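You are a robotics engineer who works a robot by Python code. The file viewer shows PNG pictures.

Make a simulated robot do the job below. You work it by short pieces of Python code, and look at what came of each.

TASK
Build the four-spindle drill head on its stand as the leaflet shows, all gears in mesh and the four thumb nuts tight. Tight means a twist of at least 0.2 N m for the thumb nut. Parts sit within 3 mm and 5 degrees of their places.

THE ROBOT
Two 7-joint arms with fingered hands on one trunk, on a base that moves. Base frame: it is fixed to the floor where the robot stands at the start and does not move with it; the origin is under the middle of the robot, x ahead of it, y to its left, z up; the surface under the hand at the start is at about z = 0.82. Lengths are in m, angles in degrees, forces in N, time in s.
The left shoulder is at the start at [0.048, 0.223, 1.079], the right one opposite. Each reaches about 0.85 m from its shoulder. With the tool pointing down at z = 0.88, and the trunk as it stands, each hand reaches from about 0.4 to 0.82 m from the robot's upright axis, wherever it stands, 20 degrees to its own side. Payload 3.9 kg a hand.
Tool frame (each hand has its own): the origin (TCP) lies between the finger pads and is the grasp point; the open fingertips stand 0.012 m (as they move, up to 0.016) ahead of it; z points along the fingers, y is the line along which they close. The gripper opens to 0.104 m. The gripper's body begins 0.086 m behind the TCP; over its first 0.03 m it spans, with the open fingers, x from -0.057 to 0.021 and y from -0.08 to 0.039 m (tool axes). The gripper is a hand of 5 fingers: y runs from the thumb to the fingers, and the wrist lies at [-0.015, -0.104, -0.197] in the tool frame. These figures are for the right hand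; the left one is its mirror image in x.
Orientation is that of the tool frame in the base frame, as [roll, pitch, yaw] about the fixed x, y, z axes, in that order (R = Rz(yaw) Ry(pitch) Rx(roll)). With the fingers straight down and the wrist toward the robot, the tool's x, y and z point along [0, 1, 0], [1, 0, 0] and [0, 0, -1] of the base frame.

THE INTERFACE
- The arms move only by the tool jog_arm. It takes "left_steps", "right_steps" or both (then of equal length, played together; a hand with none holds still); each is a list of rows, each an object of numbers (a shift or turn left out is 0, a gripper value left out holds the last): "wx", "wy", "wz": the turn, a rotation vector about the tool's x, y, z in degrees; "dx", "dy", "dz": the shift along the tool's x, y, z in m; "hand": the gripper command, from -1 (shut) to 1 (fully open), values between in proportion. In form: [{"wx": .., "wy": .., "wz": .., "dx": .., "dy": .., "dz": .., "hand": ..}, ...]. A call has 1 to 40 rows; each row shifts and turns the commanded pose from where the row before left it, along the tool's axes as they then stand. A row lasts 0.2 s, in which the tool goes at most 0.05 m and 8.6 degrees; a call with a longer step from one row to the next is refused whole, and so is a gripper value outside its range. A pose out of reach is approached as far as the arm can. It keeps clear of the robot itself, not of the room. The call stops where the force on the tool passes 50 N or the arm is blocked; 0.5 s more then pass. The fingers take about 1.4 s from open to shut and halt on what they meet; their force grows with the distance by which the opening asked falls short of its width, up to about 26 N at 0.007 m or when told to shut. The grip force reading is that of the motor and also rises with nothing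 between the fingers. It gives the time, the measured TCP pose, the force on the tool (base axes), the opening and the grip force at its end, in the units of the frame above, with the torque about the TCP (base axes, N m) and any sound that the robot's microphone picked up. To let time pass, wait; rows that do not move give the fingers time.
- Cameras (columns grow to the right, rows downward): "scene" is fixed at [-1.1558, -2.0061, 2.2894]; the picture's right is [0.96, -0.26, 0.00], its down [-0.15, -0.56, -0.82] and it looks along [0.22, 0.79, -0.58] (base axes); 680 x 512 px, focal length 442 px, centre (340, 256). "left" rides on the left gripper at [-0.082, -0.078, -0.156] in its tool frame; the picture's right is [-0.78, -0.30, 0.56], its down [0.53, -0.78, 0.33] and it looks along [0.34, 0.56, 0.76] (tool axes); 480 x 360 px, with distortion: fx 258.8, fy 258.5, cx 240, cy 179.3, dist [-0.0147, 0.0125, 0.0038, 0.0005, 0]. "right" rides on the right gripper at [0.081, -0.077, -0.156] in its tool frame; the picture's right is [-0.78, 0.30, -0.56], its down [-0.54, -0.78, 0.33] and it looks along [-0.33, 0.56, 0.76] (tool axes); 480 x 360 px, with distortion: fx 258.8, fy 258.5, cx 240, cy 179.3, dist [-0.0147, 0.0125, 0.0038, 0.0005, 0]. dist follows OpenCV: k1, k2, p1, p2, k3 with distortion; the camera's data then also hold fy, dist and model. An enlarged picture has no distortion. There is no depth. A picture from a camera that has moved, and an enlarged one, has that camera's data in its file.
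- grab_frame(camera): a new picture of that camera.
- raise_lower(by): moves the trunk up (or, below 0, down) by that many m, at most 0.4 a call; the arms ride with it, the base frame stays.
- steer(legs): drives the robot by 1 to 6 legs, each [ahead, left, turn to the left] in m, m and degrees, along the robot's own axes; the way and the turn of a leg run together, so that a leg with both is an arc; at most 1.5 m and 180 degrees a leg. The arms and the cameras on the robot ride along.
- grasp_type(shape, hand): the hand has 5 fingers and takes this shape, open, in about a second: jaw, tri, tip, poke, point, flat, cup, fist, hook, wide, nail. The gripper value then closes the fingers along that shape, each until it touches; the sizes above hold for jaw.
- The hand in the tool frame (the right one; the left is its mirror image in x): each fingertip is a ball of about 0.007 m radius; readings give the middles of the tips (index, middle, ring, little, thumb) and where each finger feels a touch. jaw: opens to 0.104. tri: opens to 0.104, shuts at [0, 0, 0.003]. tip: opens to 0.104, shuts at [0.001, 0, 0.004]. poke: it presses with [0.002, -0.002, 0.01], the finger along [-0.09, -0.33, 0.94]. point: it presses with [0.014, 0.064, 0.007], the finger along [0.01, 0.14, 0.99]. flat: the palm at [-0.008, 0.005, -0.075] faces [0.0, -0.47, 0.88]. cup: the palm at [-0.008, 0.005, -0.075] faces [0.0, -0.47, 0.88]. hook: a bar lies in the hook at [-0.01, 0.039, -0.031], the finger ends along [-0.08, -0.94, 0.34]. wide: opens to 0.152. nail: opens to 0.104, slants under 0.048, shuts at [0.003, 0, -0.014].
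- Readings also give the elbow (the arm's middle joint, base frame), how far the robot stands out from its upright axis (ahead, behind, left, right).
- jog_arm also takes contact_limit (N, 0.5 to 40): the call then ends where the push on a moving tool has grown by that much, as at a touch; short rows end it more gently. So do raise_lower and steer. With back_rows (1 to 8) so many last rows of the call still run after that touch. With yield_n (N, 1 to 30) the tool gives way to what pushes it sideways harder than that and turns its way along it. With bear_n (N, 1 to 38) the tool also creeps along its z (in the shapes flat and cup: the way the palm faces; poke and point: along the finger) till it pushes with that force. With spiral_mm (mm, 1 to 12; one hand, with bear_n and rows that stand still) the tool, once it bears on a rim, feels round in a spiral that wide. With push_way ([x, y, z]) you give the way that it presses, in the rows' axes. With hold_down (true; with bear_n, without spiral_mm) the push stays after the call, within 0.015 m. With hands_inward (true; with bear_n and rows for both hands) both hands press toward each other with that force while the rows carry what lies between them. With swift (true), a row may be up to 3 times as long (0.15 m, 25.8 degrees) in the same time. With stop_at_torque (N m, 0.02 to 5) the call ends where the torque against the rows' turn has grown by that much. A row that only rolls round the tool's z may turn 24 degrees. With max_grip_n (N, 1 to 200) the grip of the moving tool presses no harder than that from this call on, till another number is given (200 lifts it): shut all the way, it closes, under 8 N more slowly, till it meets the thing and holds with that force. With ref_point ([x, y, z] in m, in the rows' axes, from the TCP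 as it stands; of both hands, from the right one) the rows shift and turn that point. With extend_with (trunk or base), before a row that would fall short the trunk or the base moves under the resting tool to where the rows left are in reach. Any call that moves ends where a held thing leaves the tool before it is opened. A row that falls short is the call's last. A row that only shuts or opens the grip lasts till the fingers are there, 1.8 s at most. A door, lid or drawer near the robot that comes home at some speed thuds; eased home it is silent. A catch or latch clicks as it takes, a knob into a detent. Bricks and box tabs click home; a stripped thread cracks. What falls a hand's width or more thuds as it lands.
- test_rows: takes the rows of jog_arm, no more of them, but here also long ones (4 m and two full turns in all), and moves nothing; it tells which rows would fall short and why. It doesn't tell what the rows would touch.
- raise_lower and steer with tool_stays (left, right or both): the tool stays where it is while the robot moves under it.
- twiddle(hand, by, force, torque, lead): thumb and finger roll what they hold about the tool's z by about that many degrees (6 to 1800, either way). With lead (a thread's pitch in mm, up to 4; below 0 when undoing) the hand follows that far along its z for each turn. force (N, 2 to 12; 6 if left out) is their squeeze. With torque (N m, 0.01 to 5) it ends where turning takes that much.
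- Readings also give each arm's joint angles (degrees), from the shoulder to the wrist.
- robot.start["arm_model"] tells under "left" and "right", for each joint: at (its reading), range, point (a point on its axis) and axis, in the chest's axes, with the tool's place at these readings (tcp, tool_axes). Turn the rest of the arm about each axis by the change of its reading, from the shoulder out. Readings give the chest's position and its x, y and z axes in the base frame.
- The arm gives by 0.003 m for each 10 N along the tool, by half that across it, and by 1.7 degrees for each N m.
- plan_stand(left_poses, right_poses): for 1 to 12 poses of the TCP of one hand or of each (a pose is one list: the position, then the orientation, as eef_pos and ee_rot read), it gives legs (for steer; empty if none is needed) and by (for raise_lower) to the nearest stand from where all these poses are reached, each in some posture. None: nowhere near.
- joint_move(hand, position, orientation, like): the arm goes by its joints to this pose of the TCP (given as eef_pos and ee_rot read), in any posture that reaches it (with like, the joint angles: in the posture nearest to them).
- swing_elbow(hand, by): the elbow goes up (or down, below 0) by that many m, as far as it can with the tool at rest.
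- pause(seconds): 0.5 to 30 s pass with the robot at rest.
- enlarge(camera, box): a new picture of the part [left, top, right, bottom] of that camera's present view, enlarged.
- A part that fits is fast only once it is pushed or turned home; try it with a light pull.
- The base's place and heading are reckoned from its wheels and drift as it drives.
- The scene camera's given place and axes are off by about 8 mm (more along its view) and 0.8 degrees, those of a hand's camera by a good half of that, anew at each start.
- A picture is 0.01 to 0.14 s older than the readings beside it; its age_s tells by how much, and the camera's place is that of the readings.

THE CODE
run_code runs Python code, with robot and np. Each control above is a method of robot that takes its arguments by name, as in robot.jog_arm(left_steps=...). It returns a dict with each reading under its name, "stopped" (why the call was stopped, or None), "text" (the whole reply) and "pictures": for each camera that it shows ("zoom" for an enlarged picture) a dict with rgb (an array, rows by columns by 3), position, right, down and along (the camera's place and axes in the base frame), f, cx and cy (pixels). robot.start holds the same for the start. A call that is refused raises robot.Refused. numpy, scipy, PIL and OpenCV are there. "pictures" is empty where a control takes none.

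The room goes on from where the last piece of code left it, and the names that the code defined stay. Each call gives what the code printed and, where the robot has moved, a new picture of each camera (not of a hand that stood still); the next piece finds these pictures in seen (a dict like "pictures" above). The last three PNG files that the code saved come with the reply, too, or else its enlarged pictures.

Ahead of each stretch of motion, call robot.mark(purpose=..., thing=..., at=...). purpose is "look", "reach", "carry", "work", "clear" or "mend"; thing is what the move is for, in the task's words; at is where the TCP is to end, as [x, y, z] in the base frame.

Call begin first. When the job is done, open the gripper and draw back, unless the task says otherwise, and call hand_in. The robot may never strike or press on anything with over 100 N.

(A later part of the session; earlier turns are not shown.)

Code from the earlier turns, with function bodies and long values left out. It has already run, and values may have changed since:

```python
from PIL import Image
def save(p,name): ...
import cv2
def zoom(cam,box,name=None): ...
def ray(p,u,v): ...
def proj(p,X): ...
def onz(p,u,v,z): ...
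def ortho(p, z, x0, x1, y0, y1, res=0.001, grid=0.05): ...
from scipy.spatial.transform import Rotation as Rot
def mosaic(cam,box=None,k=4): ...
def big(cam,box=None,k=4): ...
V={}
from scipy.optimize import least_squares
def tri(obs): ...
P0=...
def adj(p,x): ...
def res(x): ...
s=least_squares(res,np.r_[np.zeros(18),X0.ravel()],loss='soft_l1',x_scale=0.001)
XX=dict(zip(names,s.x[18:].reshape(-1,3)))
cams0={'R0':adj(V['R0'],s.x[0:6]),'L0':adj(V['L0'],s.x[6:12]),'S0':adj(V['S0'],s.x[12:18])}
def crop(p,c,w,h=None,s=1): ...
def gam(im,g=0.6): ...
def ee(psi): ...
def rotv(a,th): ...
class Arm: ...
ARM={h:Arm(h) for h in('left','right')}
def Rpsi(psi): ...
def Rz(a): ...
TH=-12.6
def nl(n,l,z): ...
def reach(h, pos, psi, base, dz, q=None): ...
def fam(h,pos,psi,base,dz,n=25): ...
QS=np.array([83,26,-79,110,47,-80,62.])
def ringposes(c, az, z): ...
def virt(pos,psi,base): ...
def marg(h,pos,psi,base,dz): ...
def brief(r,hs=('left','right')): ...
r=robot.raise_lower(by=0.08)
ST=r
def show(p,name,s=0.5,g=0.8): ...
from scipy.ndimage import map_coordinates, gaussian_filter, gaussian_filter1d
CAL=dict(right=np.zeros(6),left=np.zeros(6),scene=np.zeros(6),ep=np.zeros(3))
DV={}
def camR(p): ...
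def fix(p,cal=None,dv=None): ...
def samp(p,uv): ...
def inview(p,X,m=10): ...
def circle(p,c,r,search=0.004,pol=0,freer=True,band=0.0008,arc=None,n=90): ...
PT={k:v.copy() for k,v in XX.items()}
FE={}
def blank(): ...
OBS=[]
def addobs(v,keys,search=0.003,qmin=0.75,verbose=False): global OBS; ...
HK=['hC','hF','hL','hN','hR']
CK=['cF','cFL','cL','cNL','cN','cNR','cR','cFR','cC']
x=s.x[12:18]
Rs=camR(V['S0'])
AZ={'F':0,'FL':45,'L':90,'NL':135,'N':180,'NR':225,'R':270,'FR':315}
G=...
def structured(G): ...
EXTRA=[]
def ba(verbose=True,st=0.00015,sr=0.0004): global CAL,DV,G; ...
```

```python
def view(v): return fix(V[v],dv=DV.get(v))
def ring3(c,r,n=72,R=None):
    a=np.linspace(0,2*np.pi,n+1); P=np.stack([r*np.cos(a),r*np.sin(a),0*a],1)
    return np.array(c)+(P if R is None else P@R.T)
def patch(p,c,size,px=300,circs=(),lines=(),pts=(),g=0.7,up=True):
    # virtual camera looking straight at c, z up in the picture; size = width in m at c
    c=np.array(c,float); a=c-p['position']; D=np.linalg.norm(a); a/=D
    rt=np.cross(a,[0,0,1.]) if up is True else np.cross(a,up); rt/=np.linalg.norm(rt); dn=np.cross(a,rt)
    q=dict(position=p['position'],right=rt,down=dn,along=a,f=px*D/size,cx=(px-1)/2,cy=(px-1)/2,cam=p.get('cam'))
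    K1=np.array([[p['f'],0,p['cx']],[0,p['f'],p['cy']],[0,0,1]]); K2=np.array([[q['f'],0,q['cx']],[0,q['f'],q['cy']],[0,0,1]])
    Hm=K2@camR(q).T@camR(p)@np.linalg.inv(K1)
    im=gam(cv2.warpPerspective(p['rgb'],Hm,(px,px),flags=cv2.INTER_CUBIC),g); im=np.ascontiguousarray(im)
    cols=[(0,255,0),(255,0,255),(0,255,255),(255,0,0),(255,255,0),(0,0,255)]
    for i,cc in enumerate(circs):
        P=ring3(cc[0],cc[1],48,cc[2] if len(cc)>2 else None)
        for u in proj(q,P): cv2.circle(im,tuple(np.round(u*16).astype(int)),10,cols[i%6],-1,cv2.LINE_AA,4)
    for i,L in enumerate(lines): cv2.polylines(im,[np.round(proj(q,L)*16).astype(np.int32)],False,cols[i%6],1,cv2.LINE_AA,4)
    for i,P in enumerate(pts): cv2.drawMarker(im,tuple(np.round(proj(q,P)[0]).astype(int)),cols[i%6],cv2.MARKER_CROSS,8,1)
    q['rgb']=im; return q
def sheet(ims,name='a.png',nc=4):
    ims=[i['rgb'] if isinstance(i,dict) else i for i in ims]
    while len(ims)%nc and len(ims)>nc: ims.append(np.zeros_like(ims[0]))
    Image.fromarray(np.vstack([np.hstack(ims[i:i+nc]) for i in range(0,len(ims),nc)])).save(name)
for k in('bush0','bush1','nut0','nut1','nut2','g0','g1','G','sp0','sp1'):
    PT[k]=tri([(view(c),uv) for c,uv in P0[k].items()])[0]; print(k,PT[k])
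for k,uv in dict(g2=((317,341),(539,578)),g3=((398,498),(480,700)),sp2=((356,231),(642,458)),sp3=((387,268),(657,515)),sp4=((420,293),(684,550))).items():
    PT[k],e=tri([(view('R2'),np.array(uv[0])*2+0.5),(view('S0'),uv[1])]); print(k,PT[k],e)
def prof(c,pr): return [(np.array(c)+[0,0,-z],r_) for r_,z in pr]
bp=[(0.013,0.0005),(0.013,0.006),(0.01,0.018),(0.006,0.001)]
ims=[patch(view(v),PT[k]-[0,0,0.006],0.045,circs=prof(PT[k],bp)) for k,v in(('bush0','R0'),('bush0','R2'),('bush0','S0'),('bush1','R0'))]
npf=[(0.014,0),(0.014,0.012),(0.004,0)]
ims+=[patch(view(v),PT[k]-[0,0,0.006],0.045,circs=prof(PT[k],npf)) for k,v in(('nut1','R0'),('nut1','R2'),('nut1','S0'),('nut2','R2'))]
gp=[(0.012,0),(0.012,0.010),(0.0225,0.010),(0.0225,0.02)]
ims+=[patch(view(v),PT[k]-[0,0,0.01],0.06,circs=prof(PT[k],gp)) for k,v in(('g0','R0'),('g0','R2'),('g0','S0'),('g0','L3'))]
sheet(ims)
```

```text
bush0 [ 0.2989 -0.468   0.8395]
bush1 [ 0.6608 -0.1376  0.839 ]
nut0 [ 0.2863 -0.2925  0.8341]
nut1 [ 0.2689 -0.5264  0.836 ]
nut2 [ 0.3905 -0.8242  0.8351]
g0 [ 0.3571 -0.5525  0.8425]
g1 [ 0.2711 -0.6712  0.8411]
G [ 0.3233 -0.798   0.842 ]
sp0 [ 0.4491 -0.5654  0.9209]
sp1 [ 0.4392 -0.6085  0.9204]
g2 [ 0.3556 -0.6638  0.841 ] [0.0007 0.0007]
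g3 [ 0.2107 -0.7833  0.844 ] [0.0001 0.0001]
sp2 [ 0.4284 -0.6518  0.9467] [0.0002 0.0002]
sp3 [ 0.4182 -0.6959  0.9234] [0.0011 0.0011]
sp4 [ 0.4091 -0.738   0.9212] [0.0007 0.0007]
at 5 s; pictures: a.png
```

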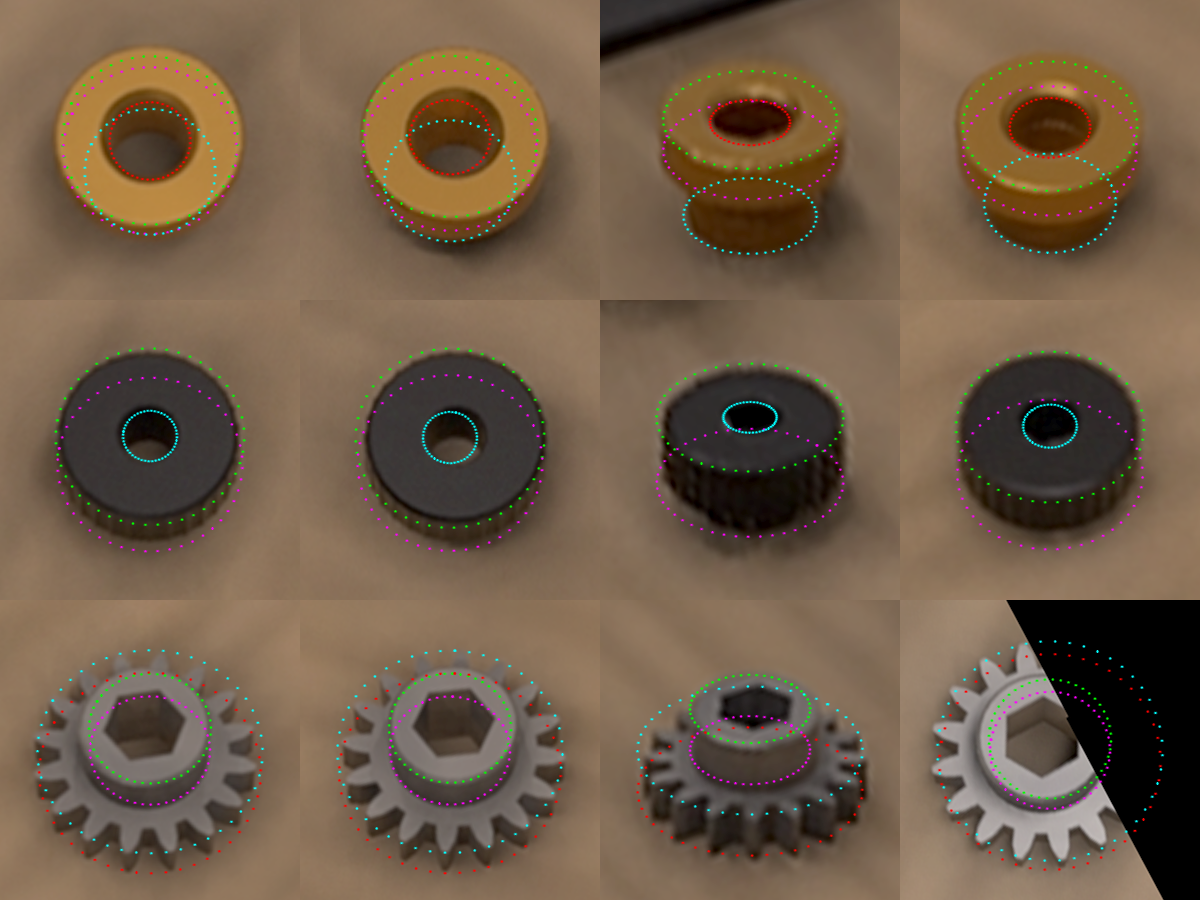

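```python
from scipy.spatial.transform import Slerp
def pose(h,r=None):
    r=r or ST; return np.array(r[h+'_eef_pos']),Rot.from_euler('xyz',r[h+'_ee_rot'],degrees=True).as_matrix()
def psi_of(R): return np.degrees(np.arctan2(R[1,1],R[0,1]))
def gv(o): return float(np.clip(2*o/0.104-1,-1,1))
def mkpath(P,Rs,blend=0.03,vmax=0.042,wmax=8.0,n=None,nmin=2,vend=None):
    # P: via points, Rs: via orientations; returns poses at row ends, corners rounded, eased
    P=[np.array(p,float) for p in P]; rv=[np.zeros(3)]
    for a,b in zip(Rs[:-1],Rs[1:]): rv.append(rv[-1]+Rot.from_matrix(b@a.T).as_rotvec())
    Q=[np.r_[p,r,i] for i,(p,r) in enumerate(zip(P,rv))]; D=[Q[0]]
    for i in range(1,len(Q)):
        if i<len(Q)-1:
            l0=np.linalg.norm(P[i]-P[i-1])+1e-9; l1=np.linalg.norm(P[i+1]-P[i])+1e-9; b=blend[i-1] if hasattr(blend,'__len__') else blend
            a=Q[i]+(Q[i-1]-Q[i])*min(b/l0,0.5); c=Q[i]+(Q[i+1]-Q[i])*min(b/l1,0.5)
            D+=list(np.linspace(D[-1],a,30)[1:])+[(1-t)**2*a+2*t*(1-t)*Q[i]+t*t*c for t in np.linspace(0,1,30)[1:]]
        else: D+=list(np.linspace(D[-1],Q[i],30)[1:])
    D=np.array(D); d=np.diff(D,axis=0)
    cost=np.maximum(np.linalg.norm(d[:,:3],axis=1)/vmax,np.degrees(np.linalg.norm(d[:,3:6],axis=1))/wmax)+1e-9
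    S=np.r_[0,np.cumsum(cost)]; L=S[-1]
    need=max(nmin,int(np.ceil(L+min(3.0,1.5*np.sqrt(L)+0.5))))
    if n=='count': return need
    n=n or need
    k=min(3.0,n/2); t=np.arange(n)+0.5; v=np.minimum(1,np.minimum(t,n-t)/k); s_=np.cumsum(v)/v.sum()*L
    out=[]; sl=Slerp(np.arange(len(Rs)),Rot.from_matrix(np.array(Rs)))
    for x in s_:
        q=np.array([np.interp(x,S,D[:,j]) for j in range(7)]); out.append((q[:3],sl(np.clip(q[6],0,len(Rs)-1)).as_matrix()))
    return out
def torows(p0,R0,poses,grip=None):
    rows=[]
    for i,(p,R) in enumerate(poses):
        d=R0.T@(p-p0); w=np.degrees(Rot.from_matrix(R0.T@R).as_rotvec())
        row=dict(dx=float(d[0]),dy=float(d[1]),dz=float(d[2]),wx=float(w[0]),wy=float(w[1]),wz=float(w[2]))
        if grip is not None and grip[i] is not None: row['hand']=float(grip[i])
        rows.append(row); p0,R0=p,R
    return rows
def plan(h,vias,opening=None,at=0,n=None,**kw):
    p0,R0=pose(h); P=[p0]+[v[0] for v in vias]; Rs=[R0]
    for v in vias: Rs.append(Rs[-1] if v[1] is None else (Rpsi(v[1]) if np.isscalar(v[1]) else v[1]))
    if n=='count': return mkpath(P,Rs,n='count',**kw)
    ps=mkpath(P,Rs,n=n,**kw); g=None
    if opening is not None: g=[gv(opening) if i>=int(at*len(ps)) else None for i in range(len(ps))]
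    return torows(p0,R0,ps,g)
def jog(quiet=False,**kw):
    global ST
    r=robot.jog_arm(**kw); ST=r
    if not quiet: brief(r,[h for h in('left','right') if h+'_steps' in kw])
    return r
def go(h,vias,opening=None,at=0,test=True,jk={},**kw):
    rows=plan(h,vias,opening,at,**kw)
    if test:
        t=robot.test_rows(**{h+'_steps':rows})
        if not testok(t): print('TEST:',t['text']); raise RuntimeError('test_rows')
    return jog(**{h+'_steps':rows},**jk)
def ikw(h,pos,R,q=None):
    c=np.array(ST['chest position']); C=np.array(ST['chest axes']).T
    return ARM[h].ik(C.T@(np.array(pos)-c),C.T@R,QS if q is None else q)
b=PT['bush0']; tgt=np.array([b[0],b[1],0.95]); ps=TH+35
for z in(0.95,0.84): print(ikw('right',[b[0],b[1],z],Rpsi(ps)))
rows=plan('right',[(tgt,ps)],0.044); t=robot.test_rows(right_steps=rows); print(len(rows),{k:v for k,v in t.items() if k!='pictures'})
rows=plan('right',[(tgt,ps),([0.40,-0.33,0.95],TH+45)],0.044); t=robot.test_rows(right_steps=rows); print(t['text'])
blank()
```

```text
(array([ 70.6761,  67.0328, -68.3884, 129.597 ,  68.9834, -62.3947,  25.8581]), np.float64(3.6333357723127816e-16), np.float64(14.402990859726003))
(array([ 51.0832,  64.0496, -67.8575, 124.3989,  51.9248, -52.2477,  25.3042]), np.float64(1.8679672307222182e-16), np.float64(19.601104080406557))
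13 {'stopped': None, 'text': 'every row is in reach\nright fingertips at the last pose, as now bent (base frame): [[0.349, -0.435, 0.948], [0.357, -0.452, 0.947], [0.302, -0.492, 1.006], [0.305, -0.503, 1.013], [0.244, -0.488, 0.949]]', 'every row is in reach': '', 'right fingertips at the last pose, as now bent (base frame)': [[0.349, -0.435, 0.948], [0.357, -0.452, 0.947], [0.302, -0.492, 1.006], [0.305, -0.503, 1.013], [0.244, -0.488, 0.949]]}
right hand would fall short: row 16, 17 (row 16: joint 1, 2 at its end (1 is at the shoulder); short by 0.004 m and 0.0 degrees; another posture of the arm reaches the last pose; with extend_with the robot looks for a place from which the rows are in reach)
right fingertips at the last pose, as now bent (base frame): [[0.445, -0.289, 0.948], [0.455, -0.304, 0.947], [0.408, -0.353, 1.006], [0.413, -0.364, 1.013], [0.35, -0.36, 0.949]]
at 5 s; pictures: scene, a.png
```

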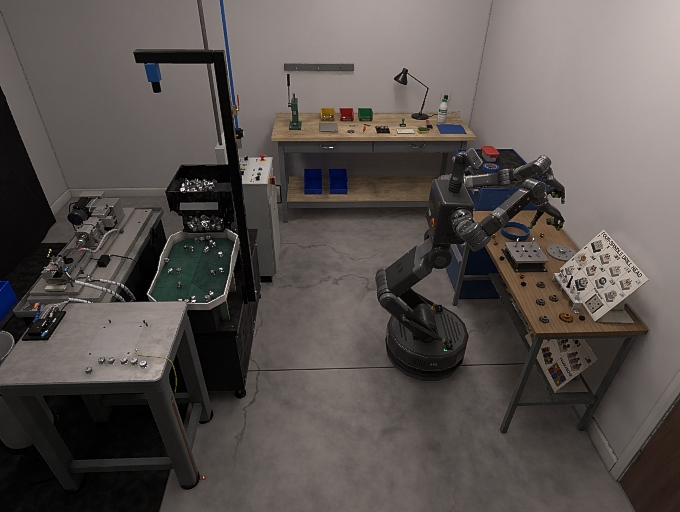

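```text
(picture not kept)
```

```python
def testok(t): return 'every row is in reach' in t['text']
def fkw(h,q):
    c=np.array(ST['chest position']); C=np.array(ST['chest axes']).T
    t,R,P,A=ARM[h].fk(q,True); return c+C@t,C@R,c+P@C.T
tgt=np.array([b[0]-0.005,b[1]-0.008,0.95])
q1=ikw('right',tgt,Rpsi(ps))[0]; q0=np.array(ST['right_joint angles'])
for u in np.linspace(0,1,6):
    t_,R_,P_=fkw('right',q0+(q1-q0)*u); print(t_,'z',R_[:,2],'elbow',P_[3],'wrist',P_[5])
print(fkw('left',ST['left_joint angles'])[2][[3,5]])
robot.mark(purpose='reach',thing='bush',at=[float(b[0]),float(b[1]),0.84])
r=robot.joint_move(hand='right',position=list(map(float,tgt)),orientation=[180,0,90+ps],like=list(map(float,q1))); ST=r; brief(r)
def snap(name,h,box=None,k=4):
    V[name]=big(h,box,k); V[name]['epoch']=1
    if h!='scene': V[name]['tcp']=pose(h); V[name]['tips']=np.array(ST[h+'_fingertips']); V[name]['open']=ST[h+'_opening']
    return V[name]
snap('R4','right'); snap('L4','left')
show(V['R4'],'a.png'); show(V['L4'],'b.png')
```

```text
[ 0.1561 -0.6581  1.2793] z [ 0.0031  0.0007 -1.    ] elbow [-0.192  -0.6755  1.2976] wrist [ 0.0508 -0.6451  1.4763]
[ 0.1801 -0.6877  1.1976] z [-0.0063  0.0505 -0.9987] elbow [-0.1858 -0.6978  1.2456] wrist [ 0.0769 -0.6827  1.3961]
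[ 0.2144 -0.6786  1.1159] z [-0.0251  0.0761 -0.9968] elbow [-0.1635 -0.7144  1.1977] wrist [ 0.1141 -0.6859  1.3158]
[ 0.2523 -0.6337  1.045 ] z [-0.0385  0.0725 -0.9966] elbow [-0.1273 -0.7246  1.1584] wrist [ 0.1547 -0.6556  1.2451]
[ 0.2826 -0.5618  0.9901] z [-0.0323  0.0431 -0.9985] elbow [-0.0808 -0.7276  1.1311] wrist [ 0.1876 -0.5993  1.1891]
[ 0.294 -0.476  0.95 ] z [ 0. -0. -1.] elbow [-0.0282 -0.7232  1.118 ] wrist [ 0.2031 -0.5296  1.1472]
[[ 0.3446 -0.0913  1.2286]
 [ 0.3339 -0.3313  1.4134]]
t=9.2 stopped=None
 l pos=[0.4304, -0.3749, 1.2171] rot=[-179.7, -0.2, 74.6] F=[-0.5, 1.0, 0.2] M=[0.02, 0.02, -0.01] open=0.1041 grip=0.0 q=[102, -4, -53, 75, 50, -115, 60]
 r pos=[0.2942, -0.4763, 0.9496] rot=[179.9, 0.1, 112.5] F=[-0.4, 0.0, -0.5] M=[0.0, -0.01, 0.04] open=0.1020 grip=0.0 q=[68, 68, -65, 130, 70, -63, 24]
at 9 s; pictures: scene, right, a.png, b.png
```

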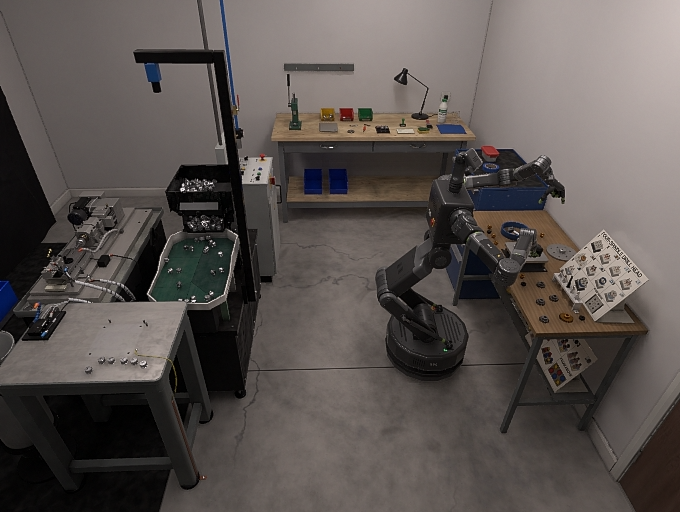

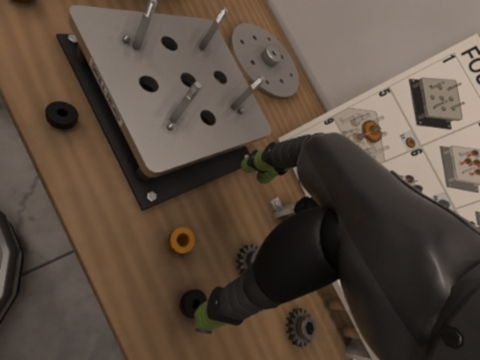

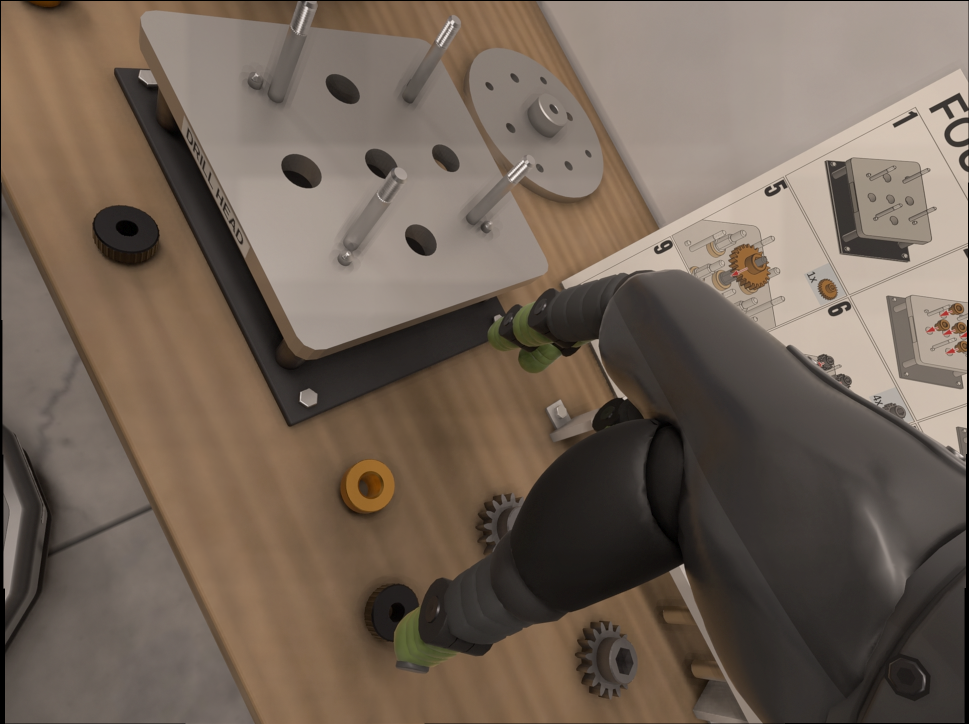

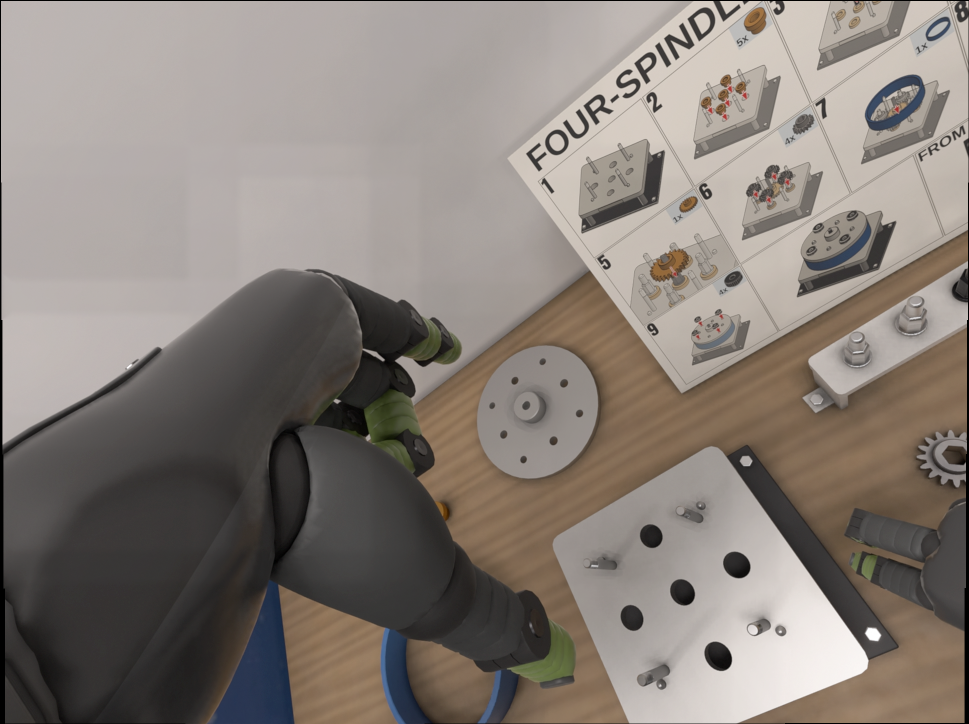

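```python
for k in('bush0','bush1'): FE[k]=(0.0138,0,(-100,100))
for k in('nut0','nut1','nut2'): FE[k]=(0.0132,1,(-100,100))
addobs('R4',HK+CK,0.003,verbose=True); addobs('L4',HK+CK,0.003,verbose=True)
for v in V:
    if v!='S1': addobs(v,['bush0','bush1','nut0','nut1','nut2'],0.002,verbose=True)
ba(2,st=0.0003,sr=0.001)
bp=[(0.0138,0.0),(0.014,0.006),(0.0097,0.018),(0.007,0.0)]
ims=[patch(view(v),PT[k]-[0,0,0.006],0.045,400,circs=prof(PT[k],bp)) for k,v in(('bush0','R4'),('bush0','S0'),('bush1','R0'))]
npf=[(0.0132,0),(0.0135,0.010),(0.0042,0)]
ims+=[patch(view(v),PT[k]-[0,0,0.006],0.045,400,circs=prof(PT[k],npf)) for k,v in(('nut0','R4'),('nut0','S0'))]
ims+=[patch(view('R4'),PT['sNR']-[0,0,0.028],0.08,400,circs=prof(PT['sNR'],[(0.004,0),(0.004,0.058)]))]
sheet(ims,nc=3)
```

```text
R4 hC(0.9,-4.4 r10.04 q0.8) hF(0.7,-4.5 r10.11 q1.0) hL(0.7,-4.5 r10.09 q1.0) hN(1.0,-4.5 r10.11 q1.0) hR(1.0,-4.4 r10.09 q1.0) cF(-0.7,-4.4 r5.16 q0.7)X cFL(-1.0,-4.5 r4.46 q1.0) cL(-0.7,-4.6 r5.33 q1.0) cNL(-0.4,-4.6 r4.44 q1.0) cN(-0.1,-4.5 r5.26 q1.0) cNR(-0.1,-4.3 r4.51 q1.0) cR(-0.4,-4.3 r5.27 q1.0) cFR(-0.8,-4.2 r4.40 q1.0) cC(-0.5,-4.3 r5.22 q0.8)
L4 hC(-1.4,1.3 r10.00 q1.0) hF(-1.4,1.1 r9.98 q1.0) hL(-1.4,1.3 r10.01 q1.0) hN(-1.3,1.3 r10.01 q1.0) hR(-1.4,1.2 r10.01 q1.0) cF(-1.9,0.9 r5.16 q1.0) cFL(-1.7,0.9 r4.44 q1.0) cL(-1.7,1.0 r5.28 q1.0) cNL(-1.7,1.1 r4.46 q1.0) cN(-1.7,1.0 r5.26 q1.0) cNR(-1.7,1.0 r4.50 q1.0) cR(-1.8,1.0 r5.22 q1.0) cFR(-1.9,1.0 r4.40 q1.0) cC(-1.7,0.9 r5.40 q1.0)
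R0 bush0(0.3,-0.3 r13.64 q1.0) bush1(-0.0,0.1 r14.21 q1.0) nut0(-0.3,0.2 r13.50 q1.0) nut1(0.2,0.0 r13.47 q1.0) nut2(0.4,0.2 r13.35 q0.8)
L0 bush1(0.3,-0.2 r13.59 q0.9)
S0 bush0(1.3,0.7 r13.57 q0.9) bush1(0.0,-0.1 r14.13 q0.9) nut0(0.8,0.9 r13.39 q1.0) nut1(-0.3,-1.0 r13.49 q1.0) nut2(1.1,0.2 r13.42 q1.0)
R1 bush0(0.2,-0.3 r13.66 q1.0) bush1(0.1,0.2 r14.17 q1.0) nut0(-0.3,0.2 r13.50 q1.0) nut1(0.2,0.0 r13.48 q1.0) nut2(0.4,0.0 r13.32 q0.8)
L1 bush1(0.4,-0.1 r13.57 q0.9)
R2 bush0(0.5,-0.6 r13.56 q1.0) nut1(0.2,-0.8 r13.50 q1.0) nut2(0.2,-0.0 r13.41 q1.0)
L2 bush1(-1.5,-0.3 r14.41 q0.4)X
R3 bush0(0.4,-0.9 r13.65 q1.0) nut1(0.3,-1.1 r13.49 q1.0) nut2(0.8,-0.7 r13.44 q1.0)
L3 bush0(0.5,-0.2 r13.70 q0.6)X bush1(-2.9,-1.9 r13.81 q0.4)X
R4 bush0(-1.1,0.8 r13.30 q0.2)X nut0(0.8,-4.3 r13.65 q0.7)X nut1(1.2,1.3 r13.11 q0.4)X
L4 bush0(2.8,3.7 r14.72 q0.4)X bush1(-1.8,0.6 r14.02 q0.5)X
cost 28.2 n 145
right [ 0.6  -3.3  -0.09 -1.74  0.29 -5.78] sd [1.49 1.23 1.89 1.74 1.23 2.14]
left [-2.31 -3.7   6.17  2.21  6.1   4.45] sd [1.64 1.39 1.96 1.73 1.32 2.2 ]
ep [ 1.18 -4.81 -2.68] stand [ 0.4106 -0.3297  0.8841] -12.66 sd [1.13 1.42 2.45 2.76] cover [ 0.6719 -0.3221  0.8303] -6.65 dims [50.05 62.29 17.64 58.  ]
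L0:0.07 L1:0.10 L2:0.10 L3:0.08 L4:0.09 R0:0.07 R1:0.08 R2:0.12 R3:0.08 R4:0.10 S0:0.09
L0 [-0.13  0.15 -0.04  0.78  0.92 -0.2 ]
L1 [-0.13  0.13 -0.06  0.64  0.89 -0.15]
L2 [-0.01  0.14  0.32  0.55 -0.4  -0.9 ]
L3 [-0.03 -0.24 -0.14 -1.48  0.71  0.36]
L4 [ 0.3  -0.27 -0.06 -1.36 -1.93  0.61]
R0 [ 0.1  -0.15 -0.13 -0.42  0.23 -0.4 ]
R1 [ 0.17 -0.15 -0.2  -0.4   0.16 -0.46]
R2 [-0.11  0.11  0.19  0.02 -0.2   0.66]
R3 [-0.1   0.13 -0.02  0.67  0.8   0.22]
R4 [-0.03  0.13  0.18  0.55 -0.92  0.12]
bush0 [ 0.3043 -0.4697  0.8401]
bush1 [ 0.6657 -0.14    0.8398]
nut0 [ 0.2913 -0.2941  0.8352]
nut1 [ 0.2744 -0.5281  0.8352]
nut2 [ 0.3956 -0.826   0.8352]
at 9 s; pictures: a.png
```

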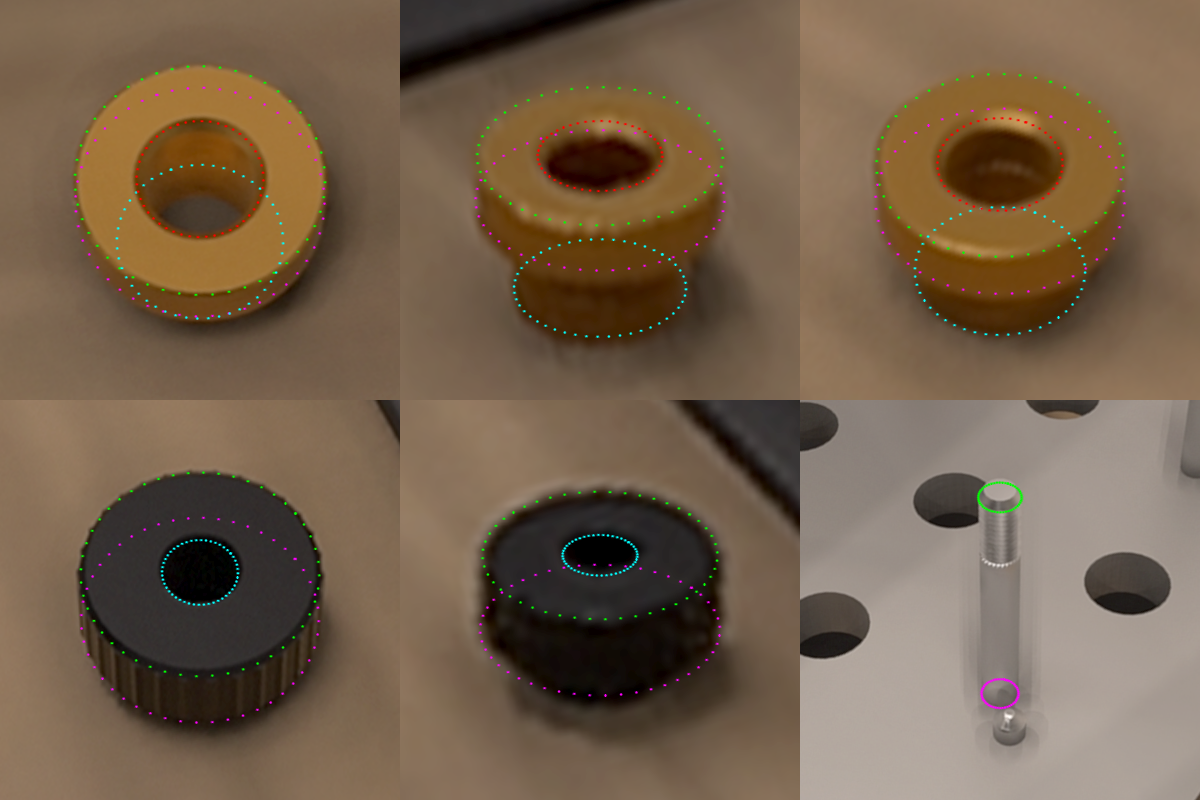

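```python
# nominal mount (camera in tool frame) from the stated data
def mount(h):
    Ts=[];Rs=[]
    for v in V:
        if V[v]['cam']==h and 'tcp' in V[v]:
            t,R=V[v]['tcp']; Ts.append(R.T@(V[v]['position']-t)); Rs.append(R.T@camR(V[v]))
    return np.mean(Ts,0),Rot.from_matrix(np.array(Rs)).mean().as_matrix()
for v,h,pp,rr in[('R0','right',[0.3122,-0.4121,1.1992],[-180,-0.2,89.9]),('L0','left',[0.4997,-0.0645,1.1365],[-180,0,90]),('R1','right',[0.3121,-0.4122,1.199],[-179.9,-0.2,89.9]),('L1','left',[0.4997,-0.0645,1.1366],[-180,-0.1,90]),
  ('R2','right',[0.1546,-0.6625,1.1986],[180,-0.2,74.7]),('L2','left',[0.4273,-0.3761,1.1355],[-180,-0.3,74.6]),('R3','right',[0.1549,-0.6613,1.2796],[179.9,-0.1,74.8]),('L3','left',[0.4291,-0.375,1.216],[-179.7,-0.2,74.6])]:
    V[v]['tcp']=(np.array(pp),Rot.from_euler('xyz',rr,degrees=True).as_matrix())
MT={h:mount(h) for h in('right','left')}
for v in V:
    if 'tcp' in V[v]:
        t,R=V[v]['tcp']; h=V[v]['cam']; print(v,np.round(1000*(R.T@(V[v]['position']-t)-MT[h][0]),2),np.round(1000*Rot.from_matrix(R.T@camR(V[v])@MT[h][1].T).as_rotvec(),2))
print(MT)
def toolcam(p,cal=None):
    # the picture with its camera pose in the tool frame
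    h=p['cam']; x=(cal or CAL)[h]; t,R=MT[h]; t=t+R@x[:3]; R=R@Rot.from_rotvec(x[3:]).as_matrix()
    q=dict(p); q.update(position=t,right=R[:,0],down=R[:,1],along=R[:,2]); return q
def ball(p,c,r):
    a=np.array(c)-p['position']; a/=np.linalg.norm(a); u=np.cross(a,[1,0,0]); u/=np.linalg.norm(u); return (np.array(c),r,np.stack([u,np.cross(a,u),a],1))
print(V['R4']['tips'],V['L4']['tips'])
ims=[]
for v,ii in(('R4',(0,4)),('L4',(0,4))):
    p=toolcam(V[v])
    for i in ii: ims.append(patch(p,V[v]['tips'][i],0.05,400,circs=[ball(p,t,0.007) for t in V[v]['tips']],up=[0,0,-1.]))
sheet(ims)
```

```text
R0 [ 0.37 -0.78 -0.74] [ 0.37 -2.59 -1.6 ]
L0 [-0.    0.24 -0.24] [-0.8  -0.08  0.13]
R1 [ 0.27 -0.95 -0.71] [-0.7  -1.57 -1.63]
L1 [ 0.17  0.34 -0.28] [-0.31 -0.69 -0.14]
R2 [0.21 0.57 0.46] [0.85 1.88 1.72]
L2 [-0.18  1.12 -0.16] [ 0.71 -0.26 -0.5 ]
R3 [0.22 1.15 1.09] [-1.26  1.56  1.73]
L3 [ 0.07 -0.04  0.19] [-0.51  1.23  0.15]
R4 [-1.07  0.02 -0.1 ] [ 0.74  0.72 -0.22]
L4 [-0.06 -1.66  0.49] [ 0.91 -0.2   0.36]
{'right': (array([ 0.0818, -0.0763, -0.1551]), array([[-0.7766, -0.5346, -0.3333],
       [ 0.296 , -0.7767,  0.556 ],
       [-0.5561,  0.3332,  0.7614]])), 'left': (array([-0.0809, -0.0781, -0.1551]), array([[-0.7765,  0.5341,  0.3343],
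       [-0.2957, -0.7774,  0.5551],
       [ 0.5564,  0.3322,  0.7616]]))}
[[ 0.0091  0.0573  0.0027]
 [-0.0081  0.059   0.0039]
 [-0.0249 -0.0068 -0.0554]
 [-0.0376 -0.0092 -0.0621]
 [ 0.0002 -0.0594  0.0021]] [[-0.0003  0.0581  0.0024]
 [ 0.0085 -0.0037 -0.0469]
 [ 0.0253 -0.007  -0.0552]
 [ 0.0377 -0.0084 -0.0613]
 [-0.0003 -0.0602  0.0022]]
at 9 s; pictures: a.png
```

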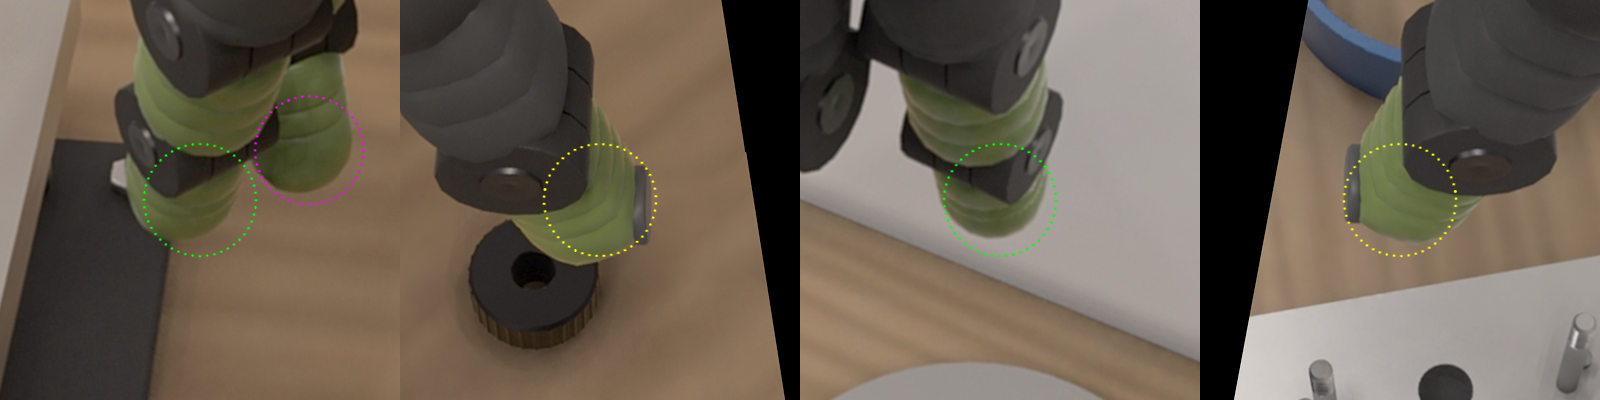

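```python
for a,b_ in(('L3','L4'),('L0','L1'),('R0','R1')):
    A,B=V[a],V[b_]
    print(a,b_,'given cam dpos',np.round(1000*(B['position']-A['position']),2),'drot',np.round(1000*Rot.from_matrix(camR(B)@camR(A).T).as_rotvec(),2),
      'tcp dpos',np.round(1000*(B['tcp'][0]-A['tcp'][0]),2),'drot',np.round(1000*Rot.from_matrix(B['tcp'][1]@A['tcp'][1].T).as_rotvec(),2))
    fa,fb=view(a),view(b_); print('   fitted dpos',np.round(1000*(fb['position']-fa['position']),2),np.round(1000*Rot.from_matrix(camR(fb)@camR(fa).T).as_rotvec(),2))
    oa={o[1]:o[2]-[A['cx'],A['cy']] for o in OBS if o[0]==a}; print('   px shift',[np.round(o[2]-[B['cx'],B['cy']]-oa[o[1]],2) for o in OBS if o[0]==b_ and o[1] in oa][:6])
r=robot.grab_frame(camera='right'); print(r['text'],list(r.keys())); print({k:v for k,v in r['pictures']['right'].items() if k!='rgb'}); print(V['R4']['position'],camR(V['R4']).T)
print({k:v for k,v in seen['right'].items() if k!='rgb'} if 'right' in seen else seen.keys())
blank()
```

```text
L3 L4 given cam dpos [-0.3  0.4  0.8] drot [-1.    1.75 -0.2 ] tcp dpos [1.3 0.1 1.1] drot [0. 0. 0.]
   fitted dpos [0.03 0.37 0.87] [-0.88 -0.89  0.05]
   px shift [array([1.2 , 1.06]), array([1.33, 1.12]), array([1.18, 0.97]), array([1.23, 0.99]), array([1.24, 1.14]), array([1.24, 1.16])]
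L0 L1 given cam dpos [ 0.1 -0.1  0. ] drot [1.14 0.5  0.28] tcp dpos [0.  0.  0.1] drot [ 1.75 -0.    0.  ]
   fitted dpos [ 0.1  -0.11 -0.03] [1.   0.47 0.32]
   px shift [array([ 0.9 , -1.16]), array([ 0.77, -1.04]), array([ 0.85, -0.98]), array([ 0.91, -1.03]), array([ 1.02, -1.14]), array([ 1.12, -1.35])]
R0 R1 given cam dpos [ 0.  -0.2 -0.1] drot [1.03 0.68 0.04] tcp dpos [-0.1 -0.1 -0.2] drot [0.   1.75 0.01]
   fitted dpos [ 0.07 -0.21 -0.17] [ 1.05  0.61 -0.02]
   px shift [array([ 0.99, -0.19]), array([ 0.98, -0.21]), array([ 0.98, -0.23]), array([ 1.03, -0.17]), array([ 1.06, -0.27]), array([ 0.92, -0.28])]
taken ['stopped', 'text', 'taken', 'pictures']
{'position': array([ 0.1925, -0.4307,  1.1045]), 'right': array([ 0.5701, -0.6038,  0.5572]), 'down': array([-0.5124, -0.7914, -0.3334]), 'along': array([ 0.6423, -0.0954, -0.7605]), 'f': 258.8, 'cx': 240.0, 'cy': 179.3, 'fy': 258.5, 'dist': array([-0.0147,  0.0125,  0.0038,  0.0005,  0.    ]), 'model': 'radial', 'age_s': 0.043}
[ 0.1925 -0.4307  1.1045] [[ 0.5701 -0.6038  0.5572]
 [-0.5124 -0.7914 -0.3334]
 [ 0.6423 -0.0954 -0.7605]]
{'position': array([ 0.1925, -0.4307,  1.1045]), 'right': array([ 0.5701, -0.6038,  0.5572]), 'down': array([-0.5124, -0.7914, -0.3334]), 'along': array([ 0.6423, -0.0954, -0.7605]), 'f': 258.8, 'cx': 240.0, 'cy': 179.3, 'fy': 258.5, 'dist': array([-0.0147,  0.0125,  0.0038,  0.0005,  0.    ]), 'model': 'radial', 'age_s': 0.043}
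at 9 s; pictures: a.png
```

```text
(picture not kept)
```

```python
def greenmask(im):
    f=im.astype(np.float32); return (f[...,1]-0.5*(f[...,0]+f[...,0]))/(f.sum(2)+20)
def tipfit(v,i,tips=None,arc=(-60,60),draw=True):
    p=toolcam(V[v]); t=(V[v]['tips'] if tips is None else tips)[i]
    q=patch(p,t,0.04,400,up=[0,0,-1.],g=1.0); m=gaussian_filter(greenmask(q['rgb']),1.0)
    c=np.array([199.5,199.5]); r_=65
    for it in range(3):
        pts=[]
        for a in np.radians(np.linspace(arc[0],arc[1],40)):
            u=np.array([np.sin(a),np.cos(a)]); rr=np.arange(20,110,0.5); pr=map_coordinates(m,[c[1]+u[1]*rr,c[0]+u[0]*rr],order=1)
            j=np.argmin(gaussian_filter1d(pr,2,order=1)); pts.append(c+u*rr[j])
        pts=np.array(pts); so=least_squares(lambda x:np.r_[np.linalg.norm(pts-x[:2],axis=1)-x[2],0.02*(x[2]-65)],[*c,r_],loss='cauchy',f_scale=1); c=so.x[:2]; r_=so.x[2]
    im=gam(q['rgb'],0.7).copy(); cv2.circle(im,tuple(np.round(c).astype(int)),int(round(r_)),(255,0,255),1,cv2.LINE_AA); cv2.drawMarker(im,(200,200),(0,255,0),cv2.MARKER_CROSS,10)
    return (c-199.5)*0.1,r_*0.1,im,q
V['R0']['tips']=np.array([[0.006,0.0585,0.003],[-0.011,0.059,0.004],[-0.028,0.06,0],[-0.043,0.057,-0.019],[0,-0.0595,0.002]]); V['L0']['tips']=V['R0']['tips']*[-1,1,1]
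ims=[]
for v,i,arc in(('R0',0,(-80,60)),('R0',1,(-50,100)),('R0',4,(-50,40)),('R4',0,(-80,60)),('L0',0,(-60,80)),('L0',1,(-100,50)),('L0',4,(-40,50)),('L4',0,(-70,70))):
    c,r_,im,q=tipfit(v,i,arc=arc); print(v,i,np.round(c,2),round(r_,2)); ims.append(im[50:350,50:350])
sheet(ims)
```

```text
R0 0 [-2.38 -1.07] 6.38
R0 1 [-2.12 -0.88] 6.34
R0 4 [-2.68 -0.92] 8.83
R4 0 [-2.55 -1.16] 6.44
L0 0 [-1.06 -2.15] 6.74
L0 1 [-1.15 -1.93] 6.54
L0 4 [ 1.32 -2.83] 8.46
L4 0 [-0.89 -2.17] 6.34
at 9 s; pictures: a.png
```

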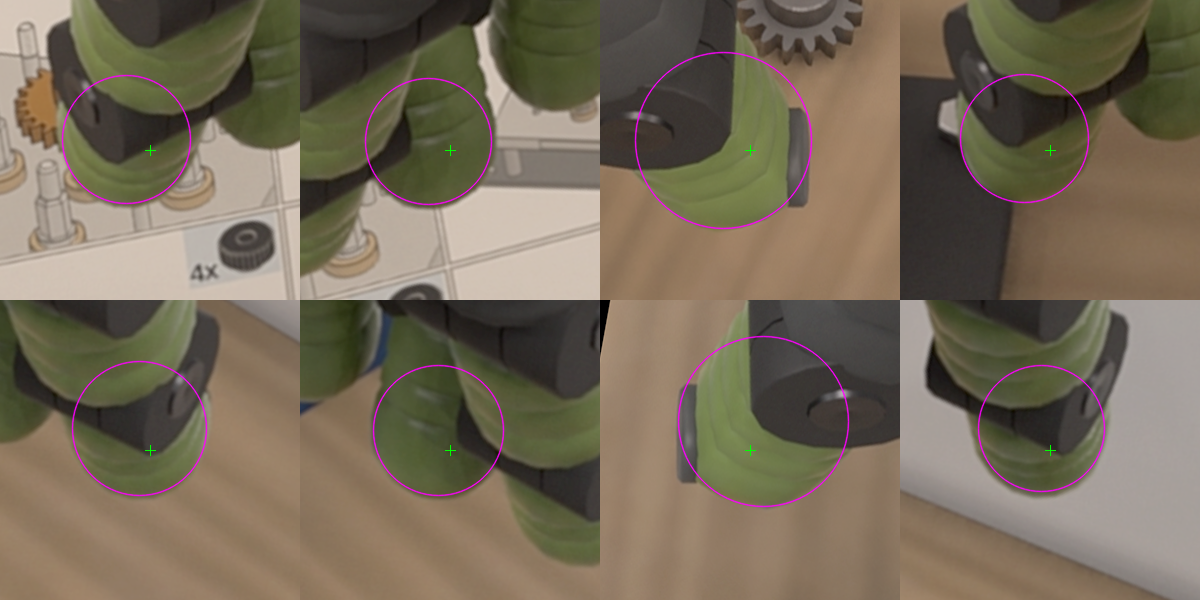

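```python
TO=[]
def addtip(v,i,arc,tips=None,sd=0.0005):
    c,r_,im,q=tipfit(v,i,tips,arc); o,d=ray(q,*(c*10+199.5)); p=toolcam(V[v]); dc=camR(p).T@d
    TO.append((V[v]['cam'],(V[v]['tips'] if tips is None else tips)[i].copy(),dc,sd)); return im
for v,i,arc in(('R0',0,(-80,60)),('R0',1,(-50,100)),('R0',4,(-50,40)),('R4',0,(-80,60)),('L0',0,(-60,80)),('L0',1,(-100,50)),('L0',4,(-40,50)),('L4',0,(-70,70))): addtip(v,i,arc,sd=0.0007)
MT['right']=(np.array([0.0813,-0.0767,-0.1556]),MT['right'][1]); MT['left']=(np.array([-0.0816,-0.078,-0.1556]),MT['left'][1])
def tipres(cal,P):
    r=[]
    for h,t,dc,sd in TO:
        p=toolcam({'cam':h},cal); x=camR(p).T@(t-p['position']); r.append(np.cross(x,dc)/sd)
    return np.concatenate(r)
EXTRA[:]=[tipres]
addobs('R4',['bush0','nut0'],0.002,verbose=True)
ba(2,st=0.0004,sr=0.0015); print(np.round(tipres(CAL,PT).reshape(-1,3),1))
def truepose(v):
    p=view(v); c=toolcam({'cam':p['cam']}); R=camR(p)@camR(c).T; return p['position']-R@c['position'],R
for v in('R4','L4'):
    t,R=truepose(v); print(v,t,V[v]['tcp'][0],Rot.from_matrix(R).as_euler('xyz',degrees=True))
blank()
```

```text
R4 bush0(0.1,-0.1 r13.57 q1.0) nut0(-0.0,-0.2 r13.50 q1.0)
cost 25.4 n 147
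right [-0.35 -1.39 -0.22 -2.6   1.53 -4.71] sd [0.38 0.44 0.76 1.43 1.   1.43]
left [-0.23 -2.67  5.63  3.14  6.85  5.27] sd [0.4  0.41 0.75 1.37 1.24 1.51]
ep [ 1.23 -5.26 -2.31] stand [ 0.4087 -0.331   0.8837] -12.74 sd [0.62 0.47 1.   1.79] cover [ 0.6696 -0.3238  0.83  ] -6.72 dims [49.97 62.19 17.61 58.  ]
L0:0.08 L1:0.11 L2:0.09 L3:0.09 L4:0.08 R0:0.07 R1:0.08 R2:0.09 R3:0.08 R4:0.10 S0:0.08
L0 [-0.15  0.18  0.    1.    1.11 -0.46]
L1 [-0.14  0.17 -0.04  0.84  1.08 -0.41]
L2 [ 0.02  0.11  0.4   0.51 -0.52 -1.  ]
L3 [ 0.04 -0.24 -0.18 -1.56  0.66  0.37]
L4 [ 0.36 -0.26 -0.11 -1.46 -2.03  0.65]
R0 [ 0.11 -0.19 -0.25 -0.5   0.52 -0.46]
R1 [ 0.19 -0.2  -0.32 -0.47  0.45 -0.51]
R2 [-0.14  0.08  0.25 -0.53 -0.24  0.89]
R3 [-0.09  0.05 -0.03  0.36  0.88  0.46]
R4 [-0.15  0.31  0.33  1.32 -0.56  0.17]
bush0 [ 0.3024 -0.4706  0.8399]
bush1 [ 0.6637 -0.1419  0.8393]
nut0 [ 0.2896 -0.2952  0.8347]
nut1 [ 0.2724 -0.5289  0.835 ]
nut2 [ 0.3931 -0.8265  0.8351]
[[ 0.1 -0.5 -0. ]
 [-0.4 -0.3  0. ]
 [-0.   1.4 -0.8]
 [ 0.4 -0.6 -0. ]
 [ 0.2  0.   0. ]
 [-0.3  0.1 -0. ]
 [ 0.1 -0.8  0.4]
 [ 0.3  0.1  0. ]]
R4 [ 0.2946 -0.476   0.9494] [ 0.2942 -0.4763  0.9496] [179.8844   0.0011 112.5226]
L4 [ 0.4293 -0.3742  1.216 ] [ 0.4304 -0.3749  1.2171] [-179.782    -0.1389   74.6168]
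at 9 s; pictures: a.png
```

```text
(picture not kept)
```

```python
CUR={}
def setcur(h,v): CUR[h]=(truepose(v),ST['clock'],pose(h))
_pose0=pose
def pose(h,r=None):
    # the pose measured by the hand's own camera, while the hand has not moved since
    if r is None and h in CUR: return CUR[h][0]
    return _pose0(h,r)
def jog(quiet=False,**kw):
    global ST
    r=robot.jog_arm(**kw); ST=r
    for h in('left','right'):
        if h+'_steps' in kw: CUR.pop(h,None)
    if not quiet: brief(r,[h for h in('left','right') if h+'_steps' in kw])
    return r
def snap(name,h,box=None,k=4):
    V[name]=big(h,box,k); V[name]['epoch']=1
    if h!='scene': V[name]['tcp']=_pose0(h); V[name]['tips']=np.array(ST[h+'_fingertips']); V[name]['open']=ST[h+'_opening']
    return V[name]
setcur('right','R4')
b=PT['bush0']; R=Rpsi(ps); g=np.array([b[0],b[1],0.845])-R@[0.0005,0.001,0]
r=go('right',[(g+[0,0,0.04],ps),(g,None)],opening=0.040,vmax=0.03)
print(r['right_fingertips'])
snap('R5','right'); snap('S5','scene',[480,225,593,310],6)
show(V['R5'],'a.png'); save(V['S5'],'b.png')
```

```text
t=11.1 stopped=None
 r pos=[0.301, -0.4722, 0.8459] rot=[179.9, 0.0, 112.5] F=[-0.2, 0.2, -0.8] M=[-0.01, 0.04, 0.03] open=0.0392 grip=0.1 q=[55, 65, -71, 124, 53, -51, 26]
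  right joints allow a turn about the tool's z of: [130.0, -200.0]
[[0.0076, 0.0273, 0.0036], [-0.0087, 0.0267, 0.0031], [-0.0249, -0.0068, -0.0554], [-0.0361, -0.0082, -0.0614], [-0.0001, -0.0282, 0.0033]]
at 11 s; pictures: scene, right, a.png, b.png
```

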